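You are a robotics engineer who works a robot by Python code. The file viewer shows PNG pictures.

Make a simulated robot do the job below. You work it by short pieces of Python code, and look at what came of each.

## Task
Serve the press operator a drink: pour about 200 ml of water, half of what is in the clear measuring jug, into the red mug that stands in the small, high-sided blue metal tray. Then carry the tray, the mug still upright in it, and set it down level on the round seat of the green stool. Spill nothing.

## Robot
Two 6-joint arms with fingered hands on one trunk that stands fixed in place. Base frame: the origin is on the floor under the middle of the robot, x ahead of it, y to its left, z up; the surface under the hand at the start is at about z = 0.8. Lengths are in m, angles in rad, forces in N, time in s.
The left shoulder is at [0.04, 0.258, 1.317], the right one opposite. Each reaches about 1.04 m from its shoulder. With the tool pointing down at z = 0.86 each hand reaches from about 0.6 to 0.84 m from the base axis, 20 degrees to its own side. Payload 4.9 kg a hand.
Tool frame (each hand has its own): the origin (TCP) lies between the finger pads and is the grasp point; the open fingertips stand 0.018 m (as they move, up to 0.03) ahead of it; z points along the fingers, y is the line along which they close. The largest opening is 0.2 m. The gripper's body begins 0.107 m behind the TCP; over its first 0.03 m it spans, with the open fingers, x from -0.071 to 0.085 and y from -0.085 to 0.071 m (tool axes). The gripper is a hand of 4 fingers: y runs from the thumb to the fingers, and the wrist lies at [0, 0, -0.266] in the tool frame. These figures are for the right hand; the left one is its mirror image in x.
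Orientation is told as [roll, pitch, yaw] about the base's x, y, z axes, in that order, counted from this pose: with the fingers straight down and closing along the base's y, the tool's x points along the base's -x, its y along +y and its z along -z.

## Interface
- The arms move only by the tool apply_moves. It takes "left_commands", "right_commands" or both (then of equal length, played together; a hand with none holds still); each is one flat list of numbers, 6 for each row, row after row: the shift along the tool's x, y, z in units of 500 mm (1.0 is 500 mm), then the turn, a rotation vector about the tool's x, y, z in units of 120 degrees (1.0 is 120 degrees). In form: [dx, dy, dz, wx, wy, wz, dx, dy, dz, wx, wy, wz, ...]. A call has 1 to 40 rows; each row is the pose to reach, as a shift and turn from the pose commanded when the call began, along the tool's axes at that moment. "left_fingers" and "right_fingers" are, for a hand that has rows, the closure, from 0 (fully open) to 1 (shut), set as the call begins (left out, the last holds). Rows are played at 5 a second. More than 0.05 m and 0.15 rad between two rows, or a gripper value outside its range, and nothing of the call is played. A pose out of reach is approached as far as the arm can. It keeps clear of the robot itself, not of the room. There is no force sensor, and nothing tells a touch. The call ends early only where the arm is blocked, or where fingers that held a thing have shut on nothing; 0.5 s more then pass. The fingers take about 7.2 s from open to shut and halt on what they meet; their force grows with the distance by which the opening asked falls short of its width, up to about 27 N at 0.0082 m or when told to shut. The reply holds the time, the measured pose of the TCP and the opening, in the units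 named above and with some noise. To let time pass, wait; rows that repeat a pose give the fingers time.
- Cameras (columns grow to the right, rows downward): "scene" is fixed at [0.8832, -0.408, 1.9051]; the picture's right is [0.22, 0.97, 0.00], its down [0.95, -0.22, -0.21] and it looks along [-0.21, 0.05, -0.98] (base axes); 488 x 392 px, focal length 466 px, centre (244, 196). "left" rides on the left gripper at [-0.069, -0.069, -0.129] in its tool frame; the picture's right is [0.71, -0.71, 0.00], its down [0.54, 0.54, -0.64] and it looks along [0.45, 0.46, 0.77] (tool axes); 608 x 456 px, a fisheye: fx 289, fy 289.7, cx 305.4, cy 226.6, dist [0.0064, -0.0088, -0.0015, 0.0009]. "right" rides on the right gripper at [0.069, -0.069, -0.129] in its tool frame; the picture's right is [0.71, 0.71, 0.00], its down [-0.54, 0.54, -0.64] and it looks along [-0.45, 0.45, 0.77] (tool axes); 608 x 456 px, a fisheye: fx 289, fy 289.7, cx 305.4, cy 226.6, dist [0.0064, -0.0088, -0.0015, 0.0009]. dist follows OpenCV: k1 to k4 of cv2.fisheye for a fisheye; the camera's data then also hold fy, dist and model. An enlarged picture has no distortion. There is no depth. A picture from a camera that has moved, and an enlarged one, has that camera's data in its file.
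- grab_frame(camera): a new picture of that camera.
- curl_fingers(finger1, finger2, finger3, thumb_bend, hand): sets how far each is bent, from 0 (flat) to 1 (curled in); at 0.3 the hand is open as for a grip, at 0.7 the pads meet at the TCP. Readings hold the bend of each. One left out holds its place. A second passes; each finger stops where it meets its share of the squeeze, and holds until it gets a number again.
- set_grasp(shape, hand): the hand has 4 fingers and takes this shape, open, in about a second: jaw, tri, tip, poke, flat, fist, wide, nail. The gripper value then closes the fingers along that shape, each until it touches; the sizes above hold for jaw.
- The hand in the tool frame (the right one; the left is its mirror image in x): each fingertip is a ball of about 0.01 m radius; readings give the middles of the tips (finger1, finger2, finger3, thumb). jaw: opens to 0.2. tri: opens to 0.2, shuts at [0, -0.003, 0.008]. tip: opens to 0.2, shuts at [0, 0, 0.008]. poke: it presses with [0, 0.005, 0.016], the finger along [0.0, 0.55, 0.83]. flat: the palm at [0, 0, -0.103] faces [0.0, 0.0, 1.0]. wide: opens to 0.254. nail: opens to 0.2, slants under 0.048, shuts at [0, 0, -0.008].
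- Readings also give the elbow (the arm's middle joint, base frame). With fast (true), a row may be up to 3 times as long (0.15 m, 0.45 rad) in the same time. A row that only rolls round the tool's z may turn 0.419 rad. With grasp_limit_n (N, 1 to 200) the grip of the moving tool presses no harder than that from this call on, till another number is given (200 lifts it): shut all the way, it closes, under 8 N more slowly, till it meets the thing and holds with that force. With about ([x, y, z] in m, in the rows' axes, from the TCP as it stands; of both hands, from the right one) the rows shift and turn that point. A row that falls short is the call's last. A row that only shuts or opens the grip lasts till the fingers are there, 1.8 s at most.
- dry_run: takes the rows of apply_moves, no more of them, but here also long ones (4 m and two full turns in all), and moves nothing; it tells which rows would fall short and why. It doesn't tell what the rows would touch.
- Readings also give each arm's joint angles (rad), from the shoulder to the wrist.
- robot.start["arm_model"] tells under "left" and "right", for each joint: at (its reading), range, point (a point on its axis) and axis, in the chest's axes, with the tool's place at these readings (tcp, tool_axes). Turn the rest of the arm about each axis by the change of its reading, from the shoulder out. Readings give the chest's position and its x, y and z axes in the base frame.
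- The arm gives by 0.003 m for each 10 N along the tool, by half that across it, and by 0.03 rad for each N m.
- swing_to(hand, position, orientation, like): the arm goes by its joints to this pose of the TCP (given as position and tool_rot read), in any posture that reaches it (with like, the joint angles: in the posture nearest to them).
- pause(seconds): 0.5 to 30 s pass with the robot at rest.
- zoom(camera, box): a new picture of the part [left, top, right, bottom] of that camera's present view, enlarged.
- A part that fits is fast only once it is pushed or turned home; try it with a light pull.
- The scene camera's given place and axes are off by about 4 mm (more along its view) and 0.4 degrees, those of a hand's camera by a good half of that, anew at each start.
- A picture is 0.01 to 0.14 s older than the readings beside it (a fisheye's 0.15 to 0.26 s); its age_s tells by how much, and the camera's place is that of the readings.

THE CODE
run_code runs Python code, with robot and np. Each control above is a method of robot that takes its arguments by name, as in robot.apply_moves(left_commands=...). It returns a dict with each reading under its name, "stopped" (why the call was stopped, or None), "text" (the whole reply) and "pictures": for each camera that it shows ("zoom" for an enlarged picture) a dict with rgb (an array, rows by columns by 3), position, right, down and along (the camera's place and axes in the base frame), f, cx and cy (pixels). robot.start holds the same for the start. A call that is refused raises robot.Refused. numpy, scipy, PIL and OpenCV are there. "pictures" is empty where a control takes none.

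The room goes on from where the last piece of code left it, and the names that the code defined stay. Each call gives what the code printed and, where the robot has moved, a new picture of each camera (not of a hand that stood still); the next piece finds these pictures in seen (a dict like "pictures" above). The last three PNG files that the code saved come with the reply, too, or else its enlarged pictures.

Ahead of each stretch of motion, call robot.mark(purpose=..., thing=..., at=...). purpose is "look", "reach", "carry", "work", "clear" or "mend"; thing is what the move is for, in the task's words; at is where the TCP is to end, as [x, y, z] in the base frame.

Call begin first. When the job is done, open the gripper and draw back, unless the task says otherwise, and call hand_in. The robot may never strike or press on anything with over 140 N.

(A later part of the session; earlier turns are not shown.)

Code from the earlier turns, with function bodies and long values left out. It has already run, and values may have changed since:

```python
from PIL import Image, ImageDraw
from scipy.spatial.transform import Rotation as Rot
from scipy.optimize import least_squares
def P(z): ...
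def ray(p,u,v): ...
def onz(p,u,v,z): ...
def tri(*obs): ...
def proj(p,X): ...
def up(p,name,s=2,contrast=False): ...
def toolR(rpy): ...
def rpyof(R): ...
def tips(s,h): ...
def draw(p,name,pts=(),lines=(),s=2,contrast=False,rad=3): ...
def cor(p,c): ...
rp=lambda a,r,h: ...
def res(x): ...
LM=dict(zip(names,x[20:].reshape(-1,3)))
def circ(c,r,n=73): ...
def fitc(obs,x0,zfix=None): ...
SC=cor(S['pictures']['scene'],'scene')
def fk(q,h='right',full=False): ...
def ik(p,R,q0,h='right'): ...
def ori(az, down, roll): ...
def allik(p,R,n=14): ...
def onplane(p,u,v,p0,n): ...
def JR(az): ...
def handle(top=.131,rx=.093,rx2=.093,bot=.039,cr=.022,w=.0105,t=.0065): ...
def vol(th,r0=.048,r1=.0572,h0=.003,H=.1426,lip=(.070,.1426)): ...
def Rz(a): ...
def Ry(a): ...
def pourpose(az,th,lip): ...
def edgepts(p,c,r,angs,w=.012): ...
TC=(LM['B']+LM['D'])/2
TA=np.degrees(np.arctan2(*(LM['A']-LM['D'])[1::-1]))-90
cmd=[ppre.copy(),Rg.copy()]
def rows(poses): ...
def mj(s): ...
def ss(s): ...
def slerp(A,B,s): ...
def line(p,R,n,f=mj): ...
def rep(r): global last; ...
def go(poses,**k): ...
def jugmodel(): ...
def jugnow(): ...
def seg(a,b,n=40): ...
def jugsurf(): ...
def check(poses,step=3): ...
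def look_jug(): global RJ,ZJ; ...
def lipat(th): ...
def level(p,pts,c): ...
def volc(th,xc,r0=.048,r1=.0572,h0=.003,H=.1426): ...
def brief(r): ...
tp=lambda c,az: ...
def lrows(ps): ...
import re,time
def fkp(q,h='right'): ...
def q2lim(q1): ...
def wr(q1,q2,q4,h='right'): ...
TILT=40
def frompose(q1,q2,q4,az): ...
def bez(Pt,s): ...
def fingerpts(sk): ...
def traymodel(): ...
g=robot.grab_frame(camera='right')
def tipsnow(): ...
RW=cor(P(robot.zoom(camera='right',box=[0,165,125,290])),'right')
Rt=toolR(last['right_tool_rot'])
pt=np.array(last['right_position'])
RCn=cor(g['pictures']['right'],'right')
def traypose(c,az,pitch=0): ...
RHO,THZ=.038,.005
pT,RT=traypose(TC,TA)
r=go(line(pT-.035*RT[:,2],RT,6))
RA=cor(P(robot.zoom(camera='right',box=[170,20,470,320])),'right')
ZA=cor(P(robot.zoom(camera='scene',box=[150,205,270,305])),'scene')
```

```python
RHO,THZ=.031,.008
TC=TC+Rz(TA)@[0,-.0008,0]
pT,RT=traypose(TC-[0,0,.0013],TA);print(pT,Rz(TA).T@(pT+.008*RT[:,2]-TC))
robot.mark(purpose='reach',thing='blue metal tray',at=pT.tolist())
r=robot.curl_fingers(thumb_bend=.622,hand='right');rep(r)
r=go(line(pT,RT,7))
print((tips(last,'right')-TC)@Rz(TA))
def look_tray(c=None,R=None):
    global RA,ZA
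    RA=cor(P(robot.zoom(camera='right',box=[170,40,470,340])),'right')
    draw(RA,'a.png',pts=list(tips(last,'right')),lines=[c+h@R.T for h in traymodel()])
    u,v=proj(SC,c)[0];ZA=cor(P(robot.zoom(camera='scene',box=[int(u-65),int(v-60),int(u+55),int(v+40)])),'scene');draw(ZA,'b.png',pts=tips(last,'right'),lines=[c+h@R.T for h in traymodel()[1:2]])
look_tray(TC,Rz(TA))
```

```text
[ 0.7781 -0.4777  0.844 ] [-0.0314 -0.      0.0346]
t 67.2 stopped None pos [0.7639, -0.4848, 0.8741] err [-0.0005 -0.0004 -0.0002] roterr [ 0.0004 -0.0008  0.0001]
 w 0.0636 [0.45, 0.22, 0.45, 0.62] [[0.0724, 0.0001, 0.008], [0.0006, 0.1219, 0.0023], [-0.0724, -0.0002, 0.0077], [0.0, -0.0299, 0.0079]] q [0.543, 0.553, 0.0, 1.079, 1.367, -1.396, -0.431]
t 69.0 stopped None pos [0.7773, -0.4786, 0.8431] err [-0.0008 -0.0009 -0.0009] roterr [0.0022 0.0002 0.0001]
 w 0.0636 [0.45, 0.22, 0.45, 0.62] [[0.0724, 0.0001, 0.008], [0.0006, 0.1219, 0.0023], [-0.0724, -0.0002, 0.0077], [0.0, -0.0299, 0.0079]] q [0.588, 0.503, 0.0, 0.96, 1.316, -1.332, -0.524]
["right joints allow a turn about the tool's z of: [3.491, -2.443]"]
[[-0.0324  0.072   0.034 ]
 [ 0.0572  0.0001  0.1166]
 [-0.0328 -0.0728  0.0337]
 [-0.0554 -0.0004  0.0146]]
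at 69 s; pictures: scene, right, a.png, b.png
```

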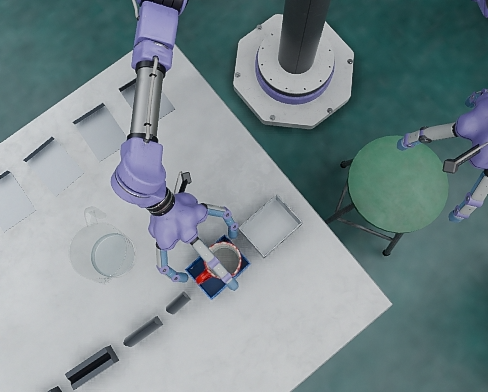

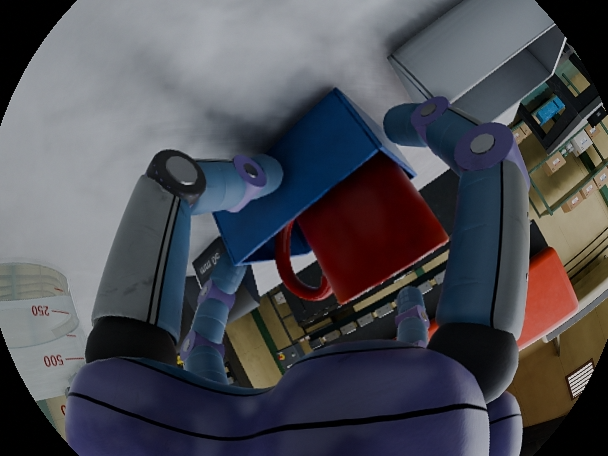

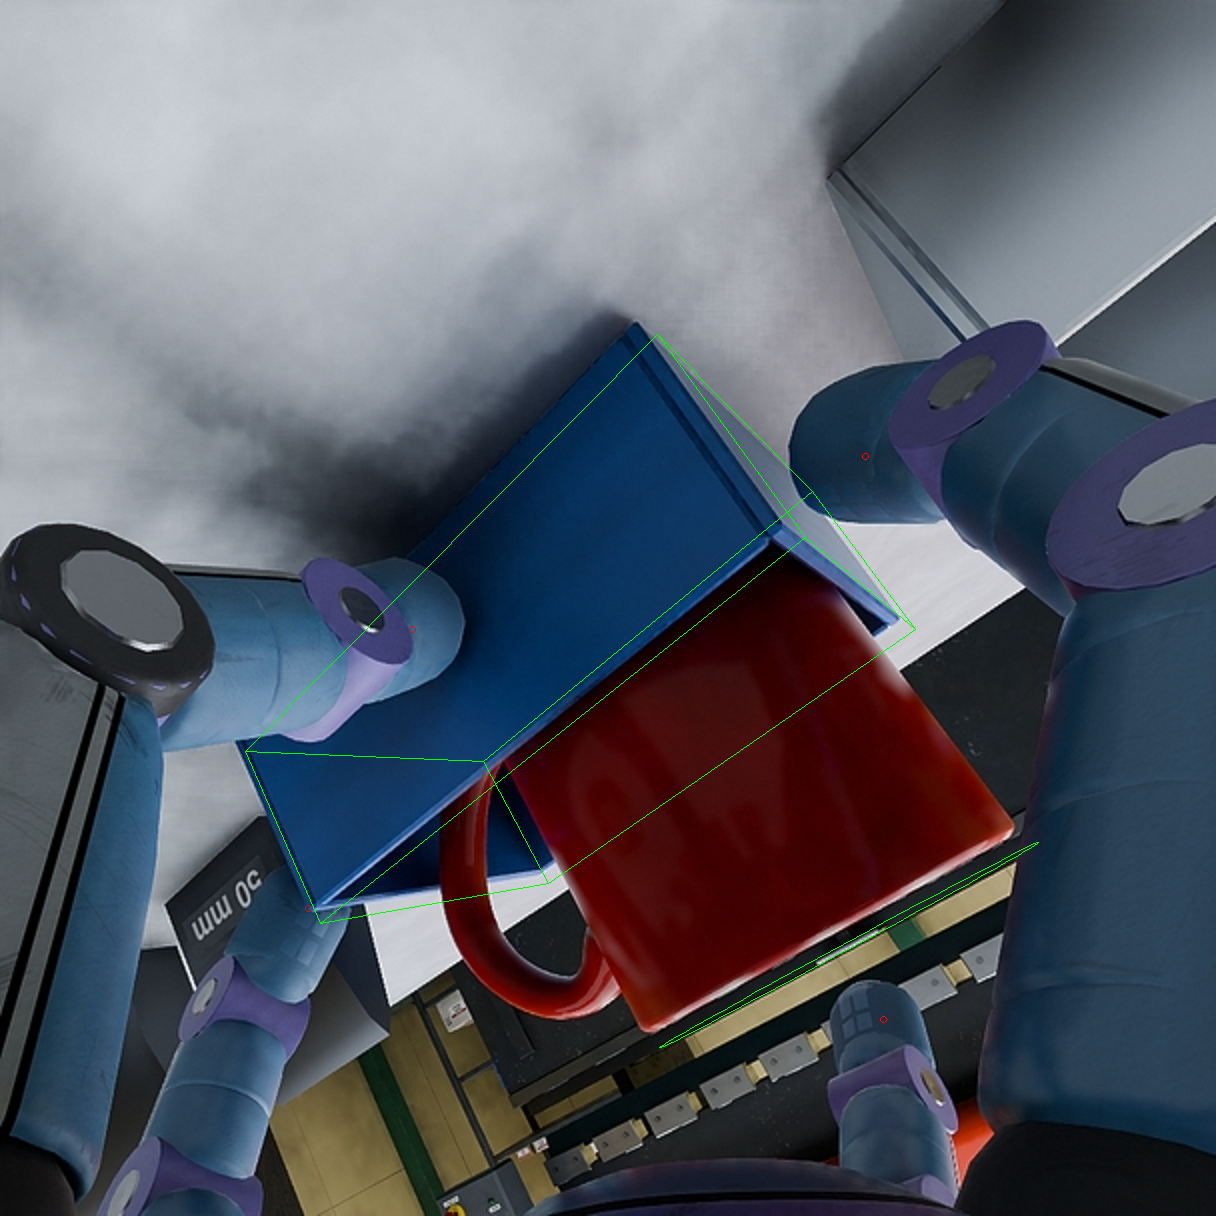

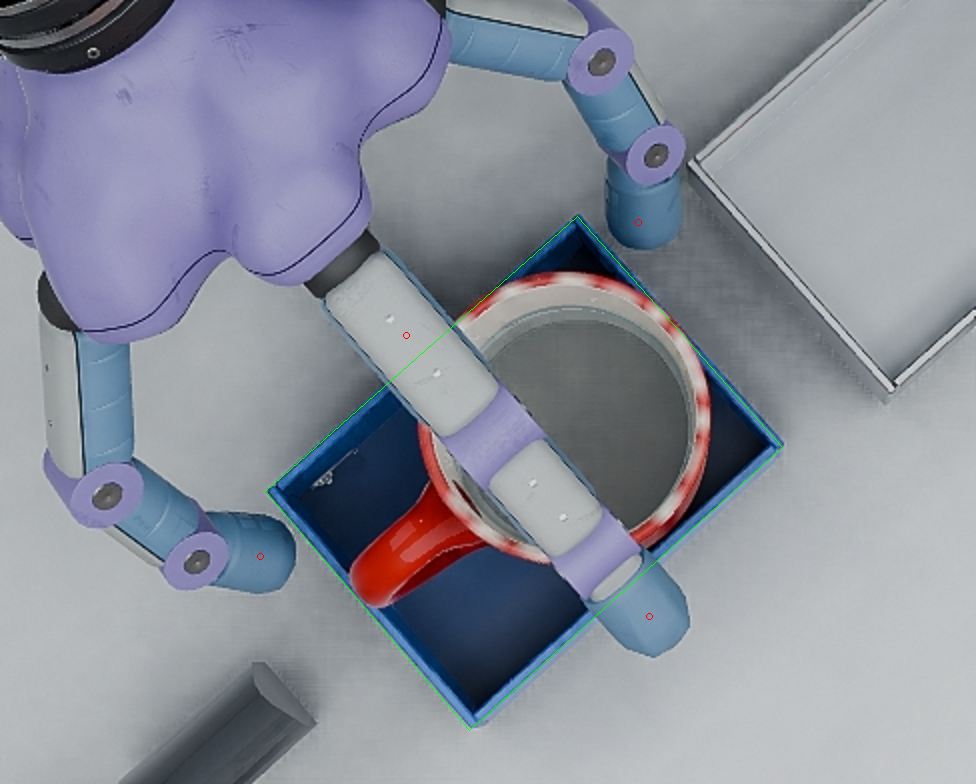

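```python
pT=pT+Rz(TA)@[.001,0,-.0018]
r=go(line(pT,RT,2,ss))
r=robot.curl_fingers(finger1=.56,finger3=.56,thumb_bend=.638,hand='right');rep(r)
TC[2]=.8018
G_R=Rz(TA).T@RT;G_p=Rz(TA).T@(pT-TC)
look_tray(TC,Rz(TA));RA0=RA
```

```text
t 69.8 stopped None pos [0.7798, -0.478, 0.8419] err [ 0.0008 -0.0008 -0.0003] roterr [0.0022 0.0002 0.0001]
 w 0.0636 [0.45, 0.22, 0.45, 0.62] [[0.0724, 0.0001, 0.008], [0.0006, 0.1219, 0.0023], [-0.0724, -0.0002, 0.0077], [0.0, -0.0299, 0.0079]] q [0.592, 0.499, 0.0, 0.949, 1.312, -1.326, -0.529]
["right joints allow a turn about the tool's z of: [3.491, -2.443]"]
t 71.0 stopped None pos [0.7794, -0.4784, 0.8423] err [ 0.0004 -0.0012  0.0001] roterr [ 0.0004 -0.0008  0.0001]
 w 0.0569 [0.47, 0.22, 0.47, 0.62] [[0.0669, 0.0004, 0.0099], [0.0006, 0.1219, 0.0023], [-0.0674, 0.0, 0.0101], [0.0004, -0.0264, 0.0068]] q [0.59, 0.499, 0.0, 0.953, 1.311, -1.326, -0.527]
at 71 s; pictures: scene, right, a.png, b.png
```

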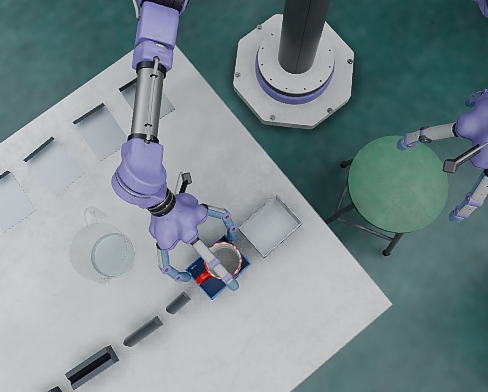

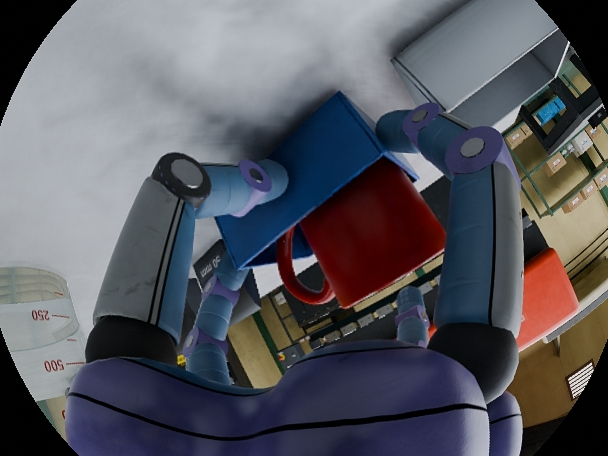

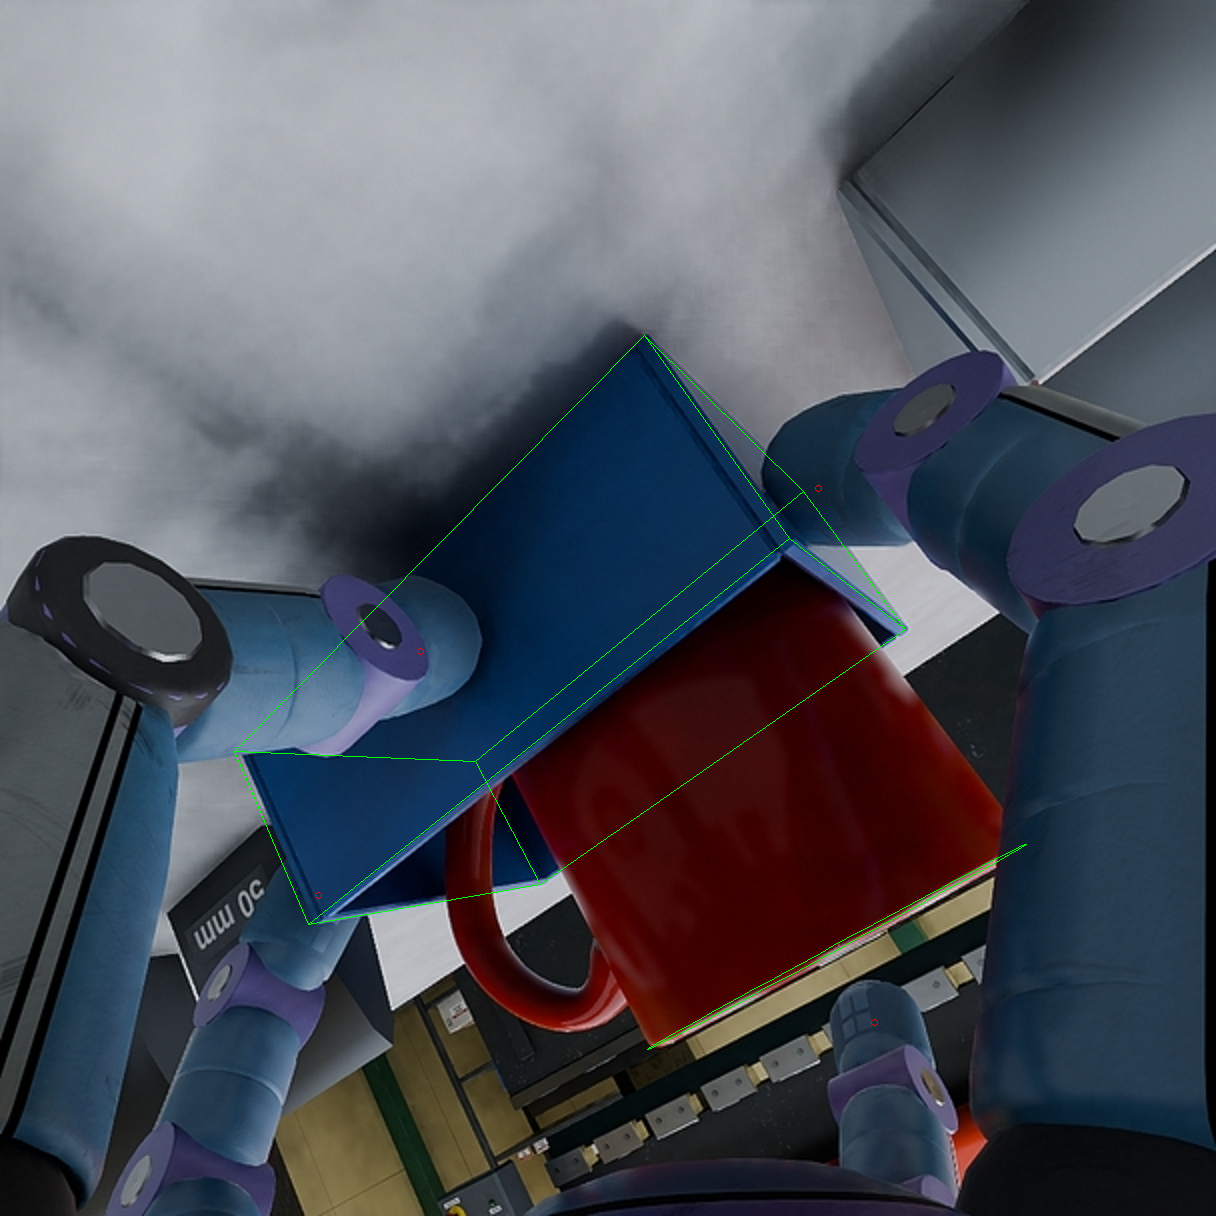

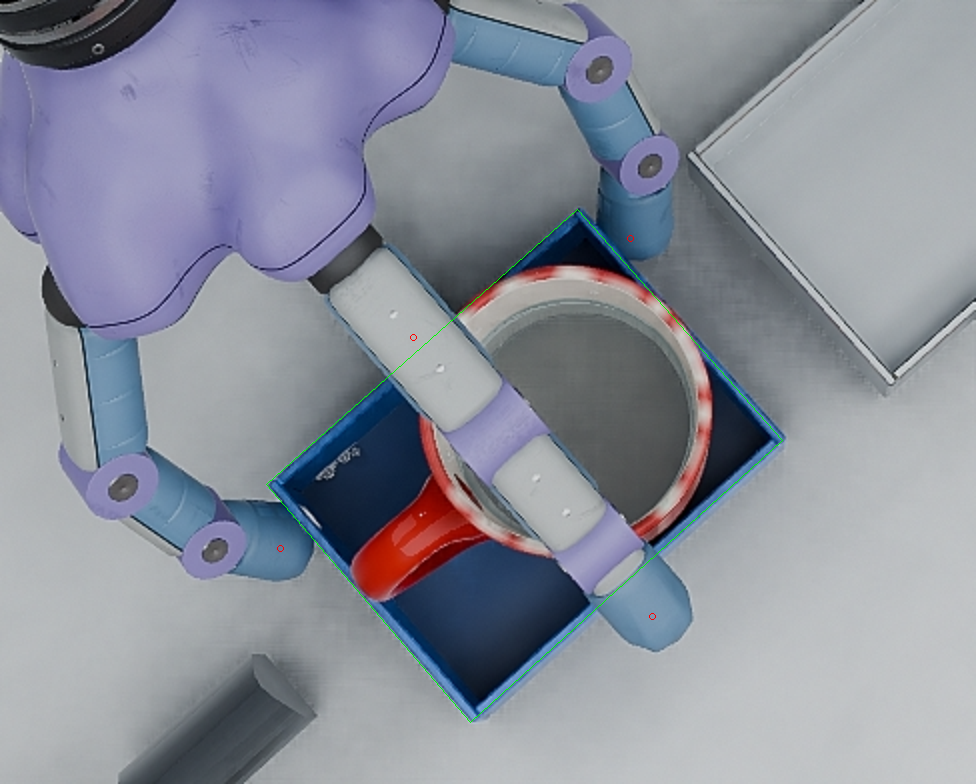

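```python
def held(c,az,pitch=0,roll=0):
    B=Rz(az)@Ry(pitch)@Rot.from_euler('x',roll,degrees=True).as_matrix();return np.array(c)+B@G_p,B@G_R
def traynow():
    B=cmd[1]@G_R.T;return cmd[0]-B@G_p,B
robot.mark(purpose='carry',thing='blue metal tray with the mug',at=held([.607,.053,.454],52)[0].tolist())
r=go(line(pT+[0,0,.015],RT,8))
look_tray(*traynow())
```

```text
t 72.7 stopped None pos [0.7794, -0.4778, 0.8567] err [ 0.0004 -0.0006 -0.0005] roterr [-0.0001  0.0001  0.0001]
 w 0.0572 [0.47, 0.22, 0.47, 0.62] [[0.0669, 0.0004, 0.0099], [0.0006, 0.1219, 0.0023], [-0.0665, 0.0002, 0.01], [0.0001, -0.0262, 0.0063]] q [0.59, 0.51, 0.0, 0.988, 1.318, -1.36, -0.487]
["right joints allow a turn about the tool's z of: [3.491, -2.443]"]
at 73 s; pictures: scene, right, a.png, b.png
```

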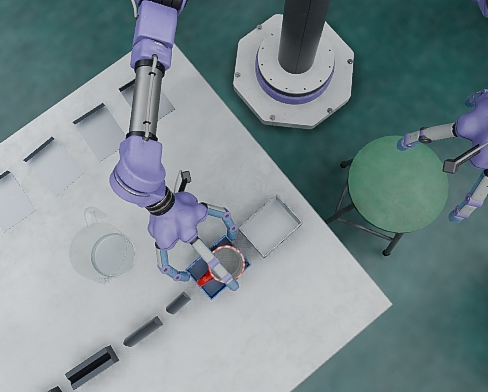

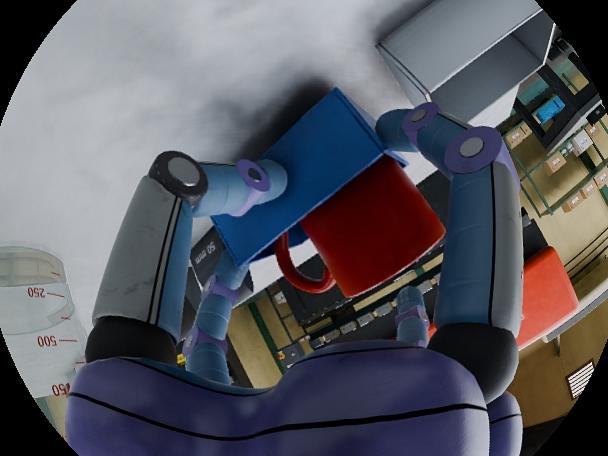

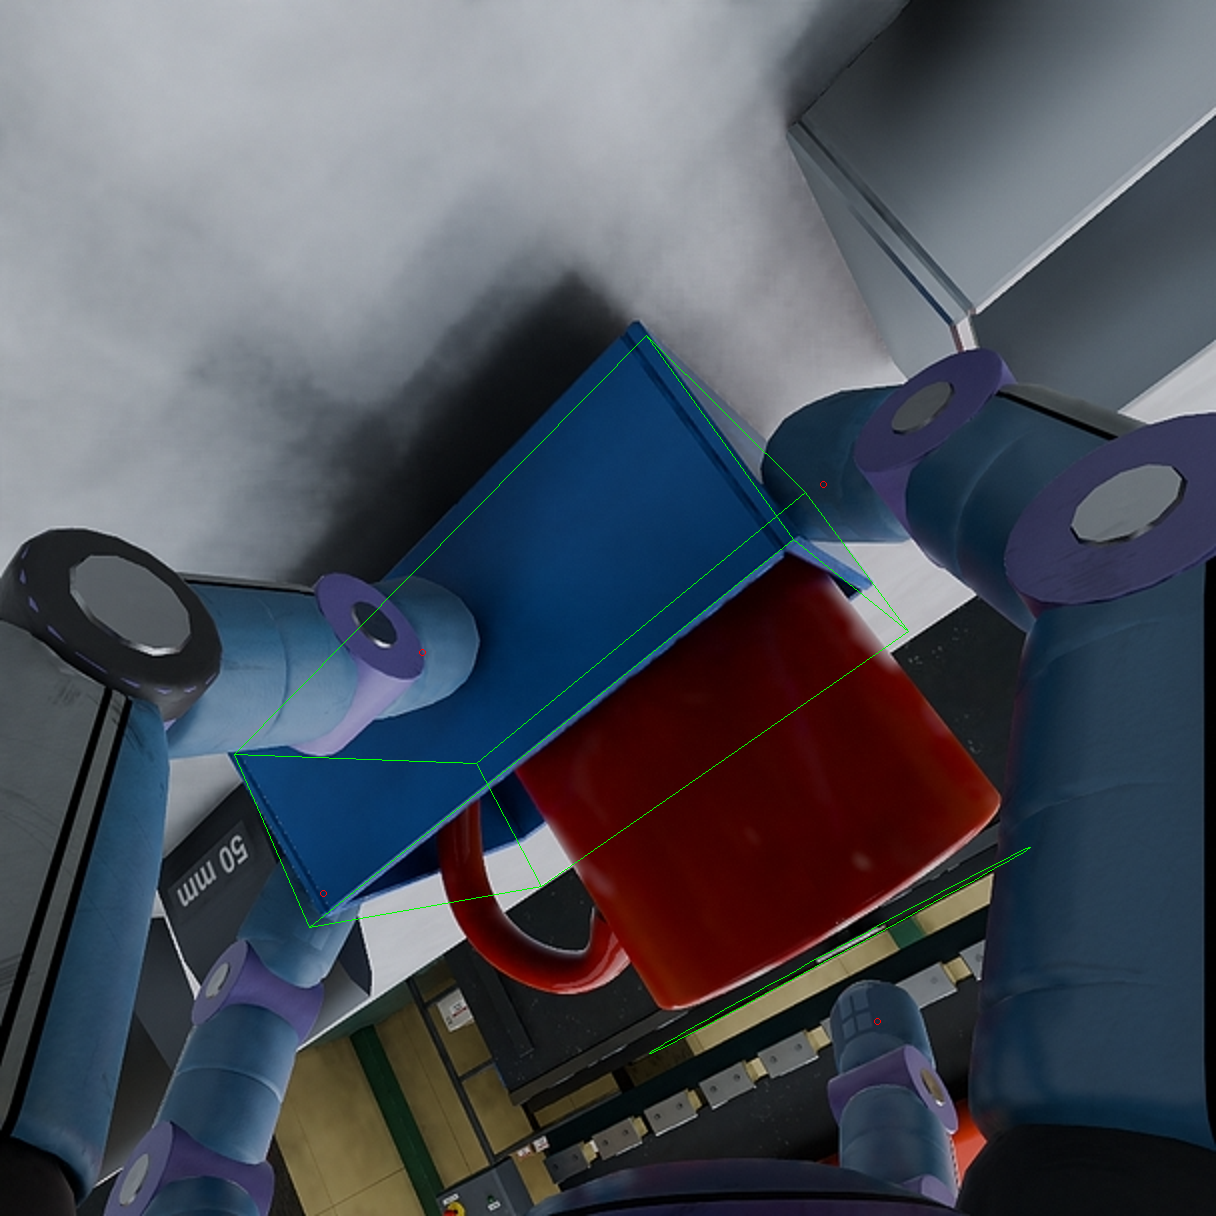

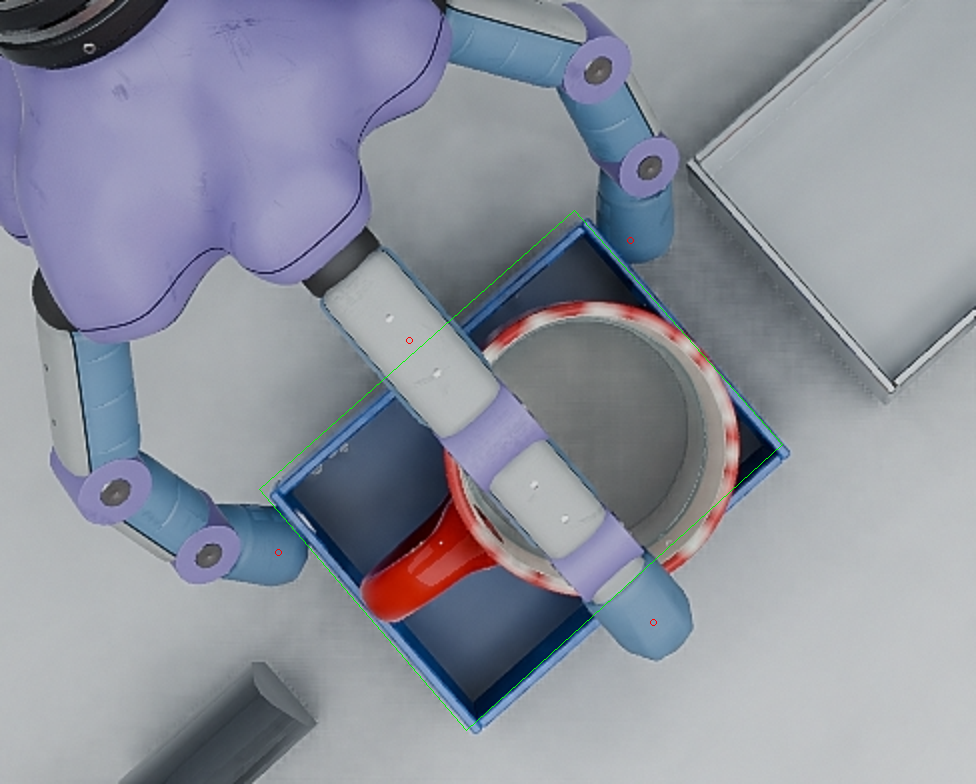

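```python
def fittray(obs,c0,R0):
    def f(x):
        R=R0@Rot.from_rotvec(x[3:]).as_matrix();return np.concatenate([proj(p,c0+R0@x[:3]+R@np.array(X))[0]*2-uv for p,X,uv in obs])
    s=least_squares(f,np.zeros(6),x_scale=.01);return c0+R0@s.x[:3],R0@Rot.from_rotvec(s.x[3:]).as_matrix(),s.x[:3],np.degrees(s.x[3:]),np.abs(s.fun).max()
a,b,h=.0446,.0593,.043
A0,A1,D0,D1,B1,C1=[-a,b,0],[-a,b,h],[-a,-b,0],[-a,-b,h],[a,b,h],[a,-b,h]
f0=fittray([(RA0,A0,(646,334)),(RA0,A1,(794,543)),(RA0,D0,(238,754)),(RA0,D1,(313,924)),(RA0,B1,(908,629))],TC,Rz(TA));print(f0[2:])
f1=fittray([(RA,A0,(638,319)),(RA,A1,(797,536)),(RA,D0,(228,755)),(RA,D1,(322,915)),(RA,B1,(873,582)),(ZA,A1,(586,219)),(ZA,D1,(271,497)),(ZA,B1,(790,454)),(ZA,C1,(476,734))],TC,Rz(TA));print(f1[2:])
for X in (A0,D0,[a,b,0],[a,-b,0]): print(f1[0]+f1[1]@X)
print((tips(last,'right')-f1[0])@f1[1])
look_tray(*f1[:2])
```

```text
(array([-0.    ,  0.0006,  0.0002]), array([0.2096, 0.5219, 0.4002]), np.float64(2.037516963455346))
(array([-0.0032,  0.0003,  0.0074]), array([-0.3227,  8.6764, -0.1078]), np.float64(4.40477022830305))
[ 0.7398 -0.4306  0.8156]
[ 0.797  -0.5345  0.8163]
[ 0.8171 -0.3882  0.8021]
[ 0.8743 -0.4921  0.8028]
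[[-0.0314  0.0656  0.0362]
 [ 0.0433 -0.0011  0.1321]
 [-0.0311 -0.0678  0.0353]
 [-0.0515 -0.0012  0.0183]]
at 73 s; pictures: a.png, b.png
```

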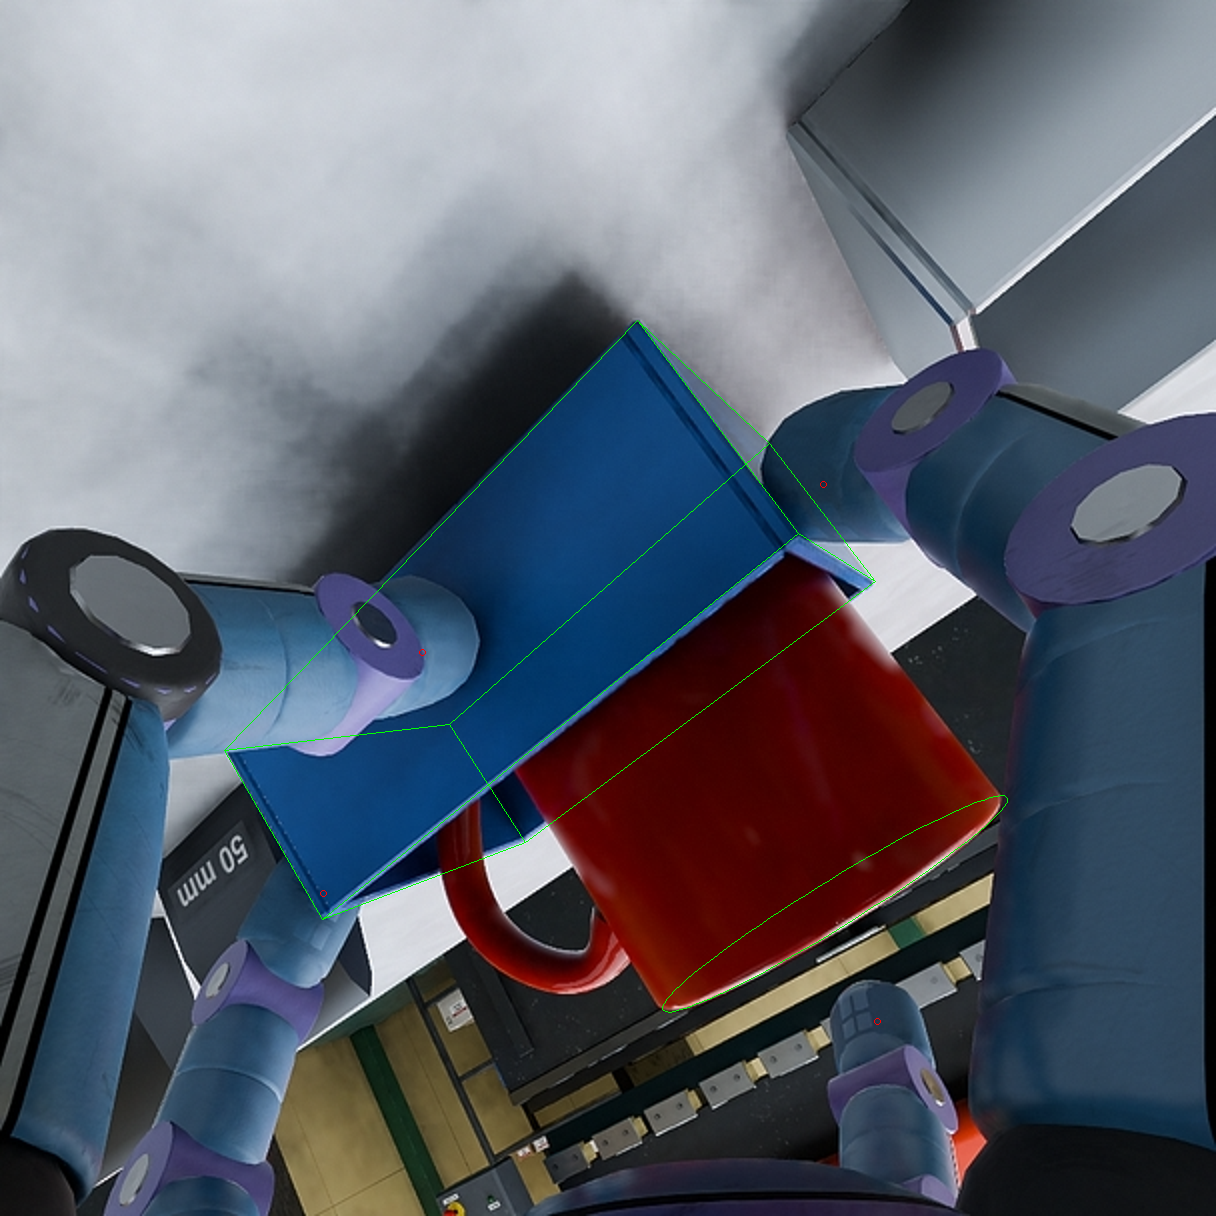

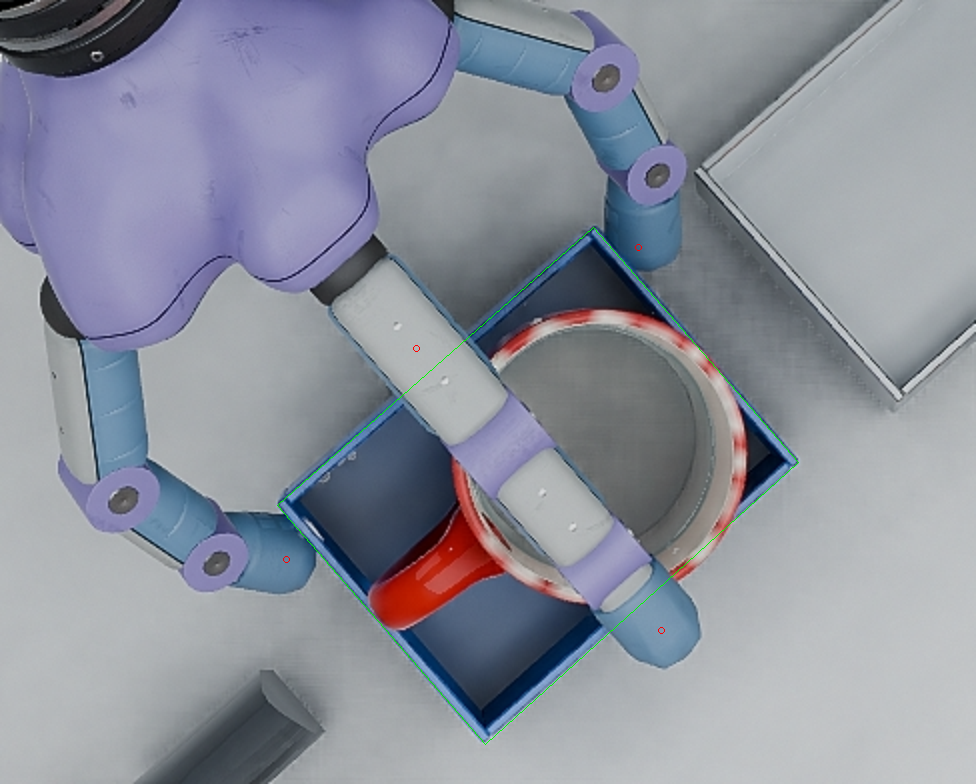

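```python
RA1,ZA1=RA,ZA
robot.mark(purpose='mend',thing='blue metal tray',at=cmd[0].tolist())
r=robot.curl_fingers(finger1=.7,finger3=.7,hand='right');rep(r)
look_tray(*f1[:2])
```

```text
t 73.7 stopped None pos [0.779, -0.4772, 0.8555] err [ 0.      0.     -0.0017] roterr [ 0.0018 -0.0012  0.0001]
 w 0.0572 [0.47, 0.22, 0.47, 0.63] [[0.0671, -0.0009, 0.0119], [0.0006, 0.1219, 0.0023], [-0.0669, -0.0018, 0.0107], [0.0004, -0.0253, 0.0075]] q [0.59, 0.51, 0.0, 0.988, 1.319, -1.36, -0.489]
at 74 s; pictures: scene, a.png, b.png
```

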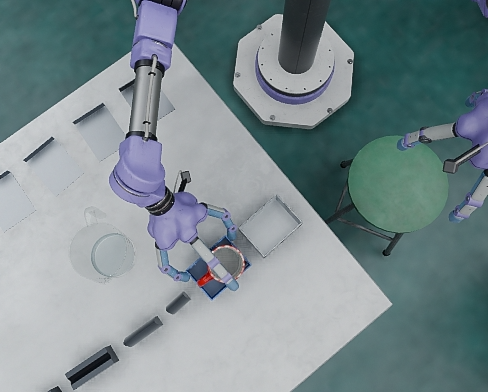

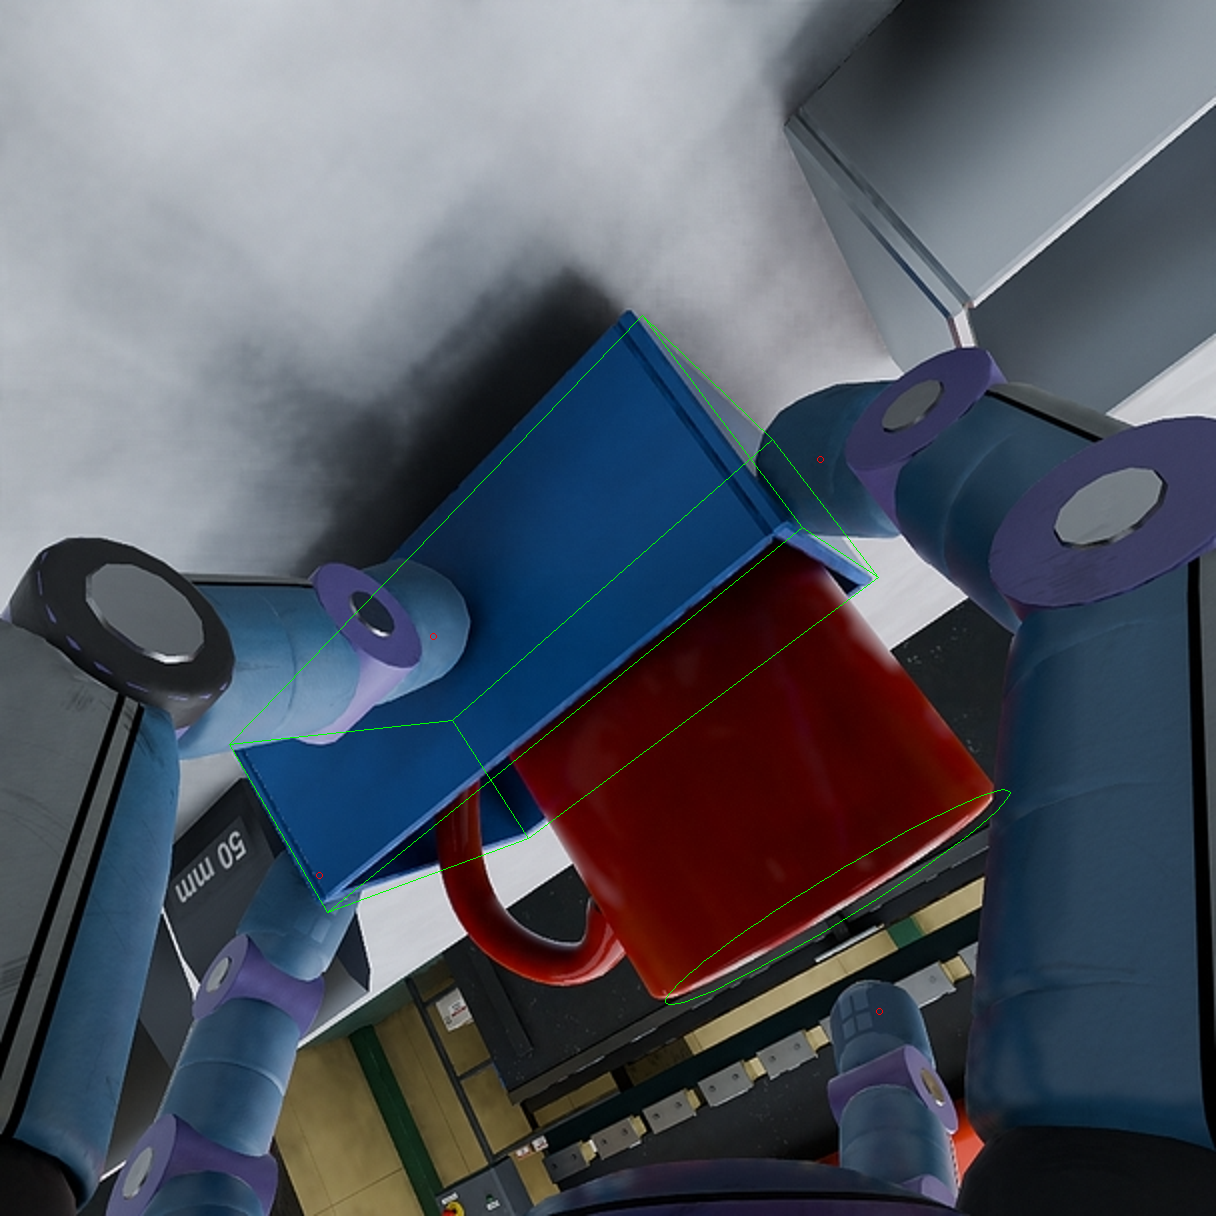

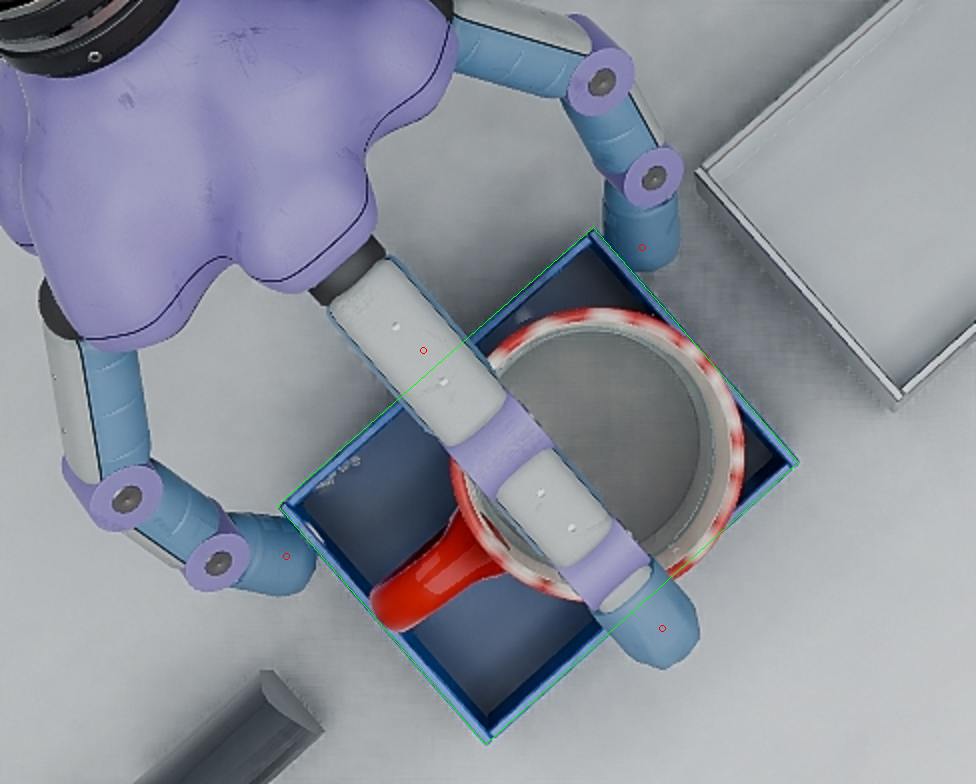

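```python
pd=cmd[0]+Rz(TA)@[-.003,0,-.0115]
robot.mark(purpose='mend',thing='blue metal tray',at=pd.tolist())
r=go(line(pd,RT,6))
r=robot.curl_fingers(finger1=.448,finger3=.448,thumb_bend=.578,hand='right');rep(r)
look_tray(TC,Rz(TA))
```

```text
t 75.0 stopped None pos [0.7774, -0.4795, 0.8473] err [ 0.0011 -0.0008  0.0016] roterr [ 0.0005 -0.003   0.0001]
 w 0.0573 [0.47, 0.22, 0.47, 0.63] [[0.0671, -0.0009, 0.0119], [0.0006, 0.1219, 0.0023], [-0.0669, -0.0018, 0.0107], [0.0003, -0.0267, 0.0082]] q [0.581, 0.51, 0.0, 0.974, 1.321, -1.339, -0.513]
["right joints allow a turn about the tool's z of: [3.491, -2.443]"]
t 76.0 stopped None pos [0.7772, -0.4794, 0.8459] err [ 0.0009 -0.0007  0.0002] roterr [ 0.     -0.0021  0.0001]
 w 0.0708 [0.44, 0.22, 0.44, 0.57] [[0.0744, 0.0, 0.0081], [0.0006, 0.1219, 0.0023], [-0.0749, 0.0003, 0.0075], [0.0, -0.0412, 0.0084]] q [0.583, 0.508, 0.0, 0.969, 1.319, -1.335, -0.517]
at 76 s; pictures: scene, right, a.png, b.png
```

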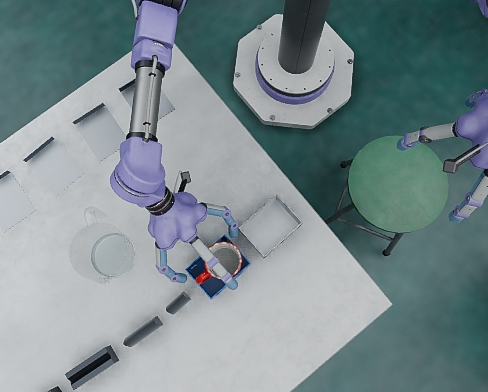

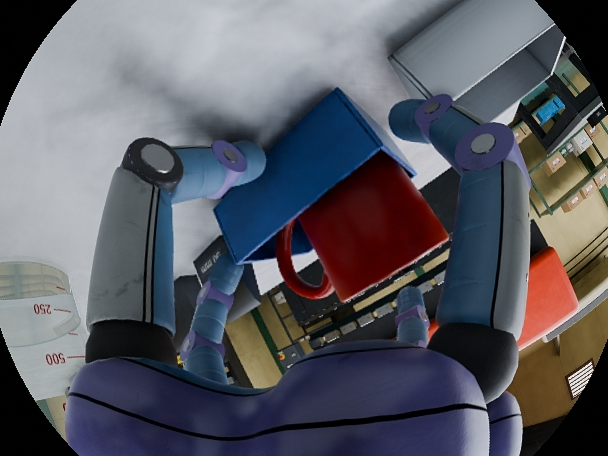

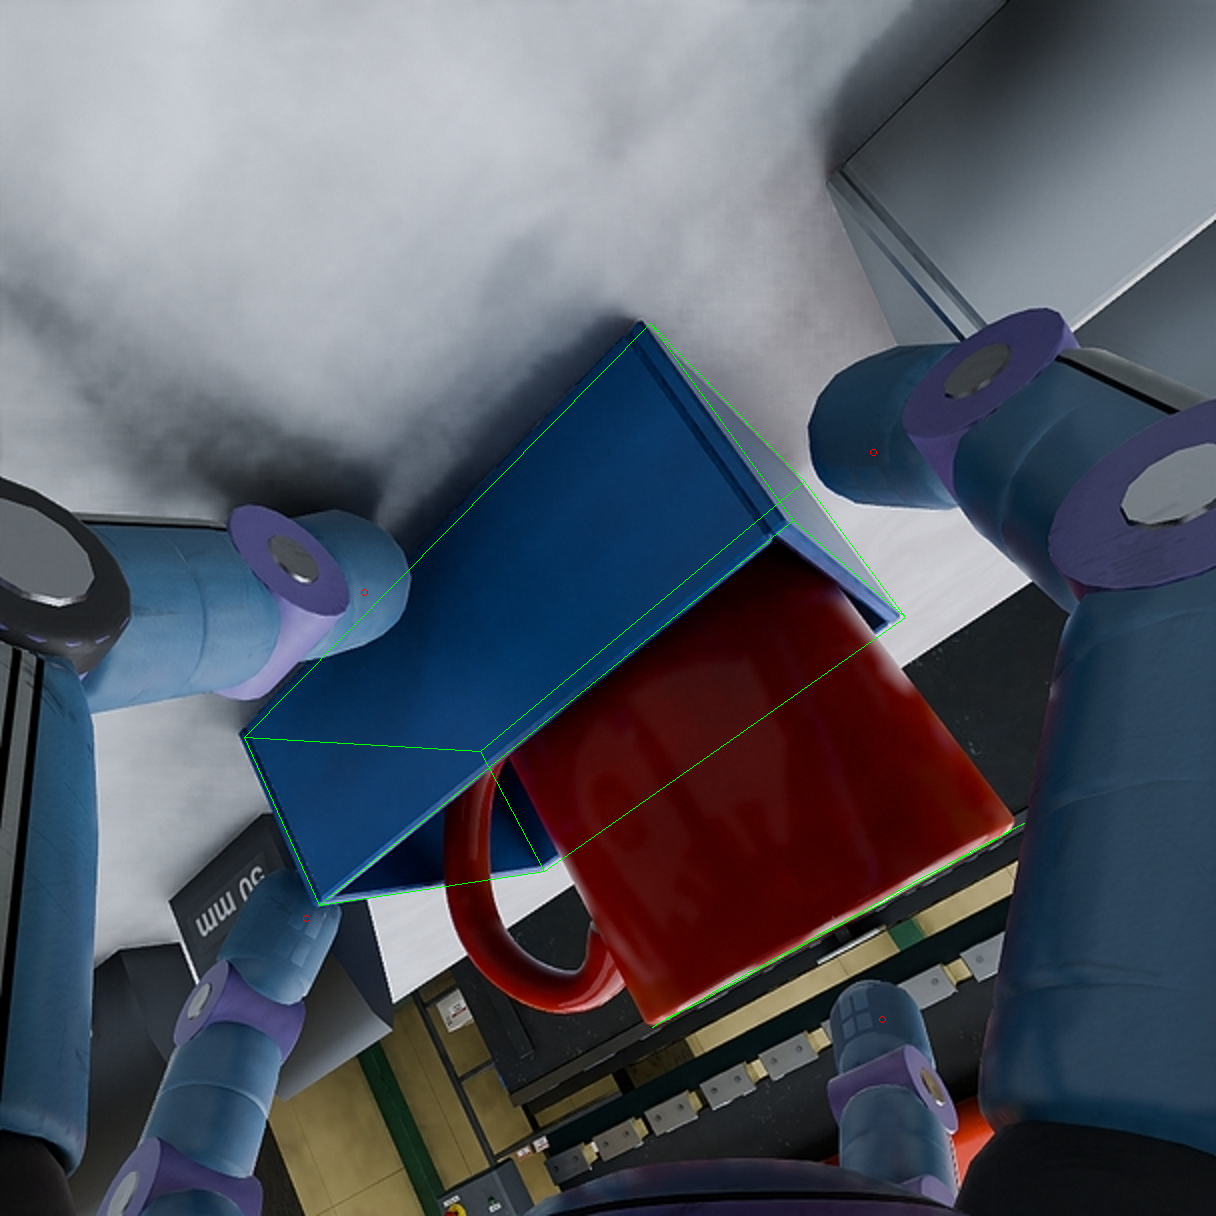

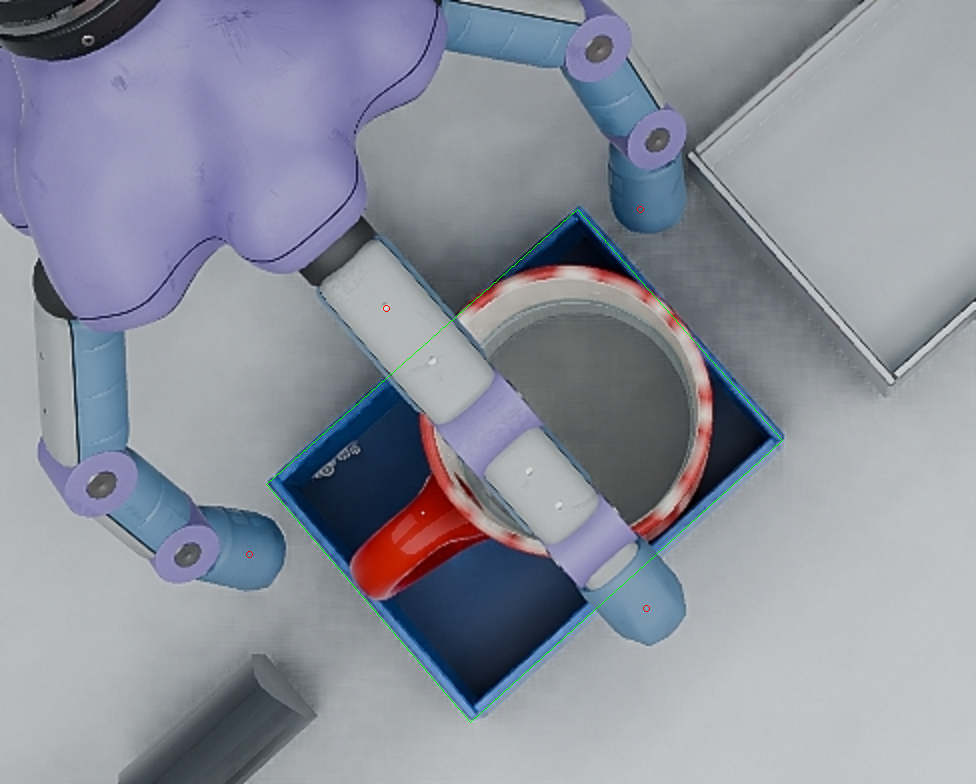

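```python
TILT=31;R_=ori(0,90-TILT,90);p_=np.array([-.0172,-.002,.0335])-.008*R_[:,2]
pT,RT=TC+Rz(TA)@p_,Rz(TA)@R_
robot.mark(purpose='mend',thing='blue metal tray',at=pT.tolist())
r=go(line(pT,RT,7));print((tips(last,'right')-TC)@Rz(TA))
r=robot.curl_fingers(finger1=.7,finger3=.7,hand='right');rep(r);print((tips(last,'right')-TC)@Rz(TA))
G_R=R_;G_p=p_
look_tray(TC,Rz(TA));RA0=RA
```

```text
t 77.6 stopped None pos [0.7911, -0.4724, 0.8425] err [-0.0012 -0.0003  0.0003] roterr [-0.0005  0.0009  0.0031]
 w 0.0706 [0.44, 0.22, 0.44, 0.57] [[0.0744, 0.0, 0.0081], [0.0006, 0.1219, 0.0023], [-0.0749, 0.0003, 0.0075], [0.0, -0.0412, 0.0084]] q [0.744, 0.431, 0.0, 0.808, 1.136, -1.459, -0.445]
["right joints allow a turn about the tool's z of: [3.316, -2.443]"]
[[-0.0186  0.0728  0.0338]
 [ 0.0832 -0.0007  0.1014]
 [-0.0182 -0.0765  0.0344]
 [-0.0536 -0.0017  0.0123]]
t 78.9 stopped None pos [0.792, -0.4726, 0.8427] err [-0.0003 -0.0005  0.0005] roterr [-0.0005  0.0009  0.0031]
 w 0.0669 [0.45, 0.22, 0.46, 0.57] [[0.0705, -0.0009, 0.016], [0.0006, 0.1219, 0.0023], [-0.0664, -0.0008, 0.0158], [0.0, -0.0412, 0.0084]] q [0.744, 0.433, 0.0, 0.812, 1.136, -1.461, -0.442]
[[-0.0146  0.0683  0.0267]
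 [ 0.0839 -0.0013  0.1016]
 [-0.0142 -0.0686  0.0269]
 [-0.0529 -0.0024  0.0125]]
at 79 s; pictures: scene, right, a.png, b.png
```

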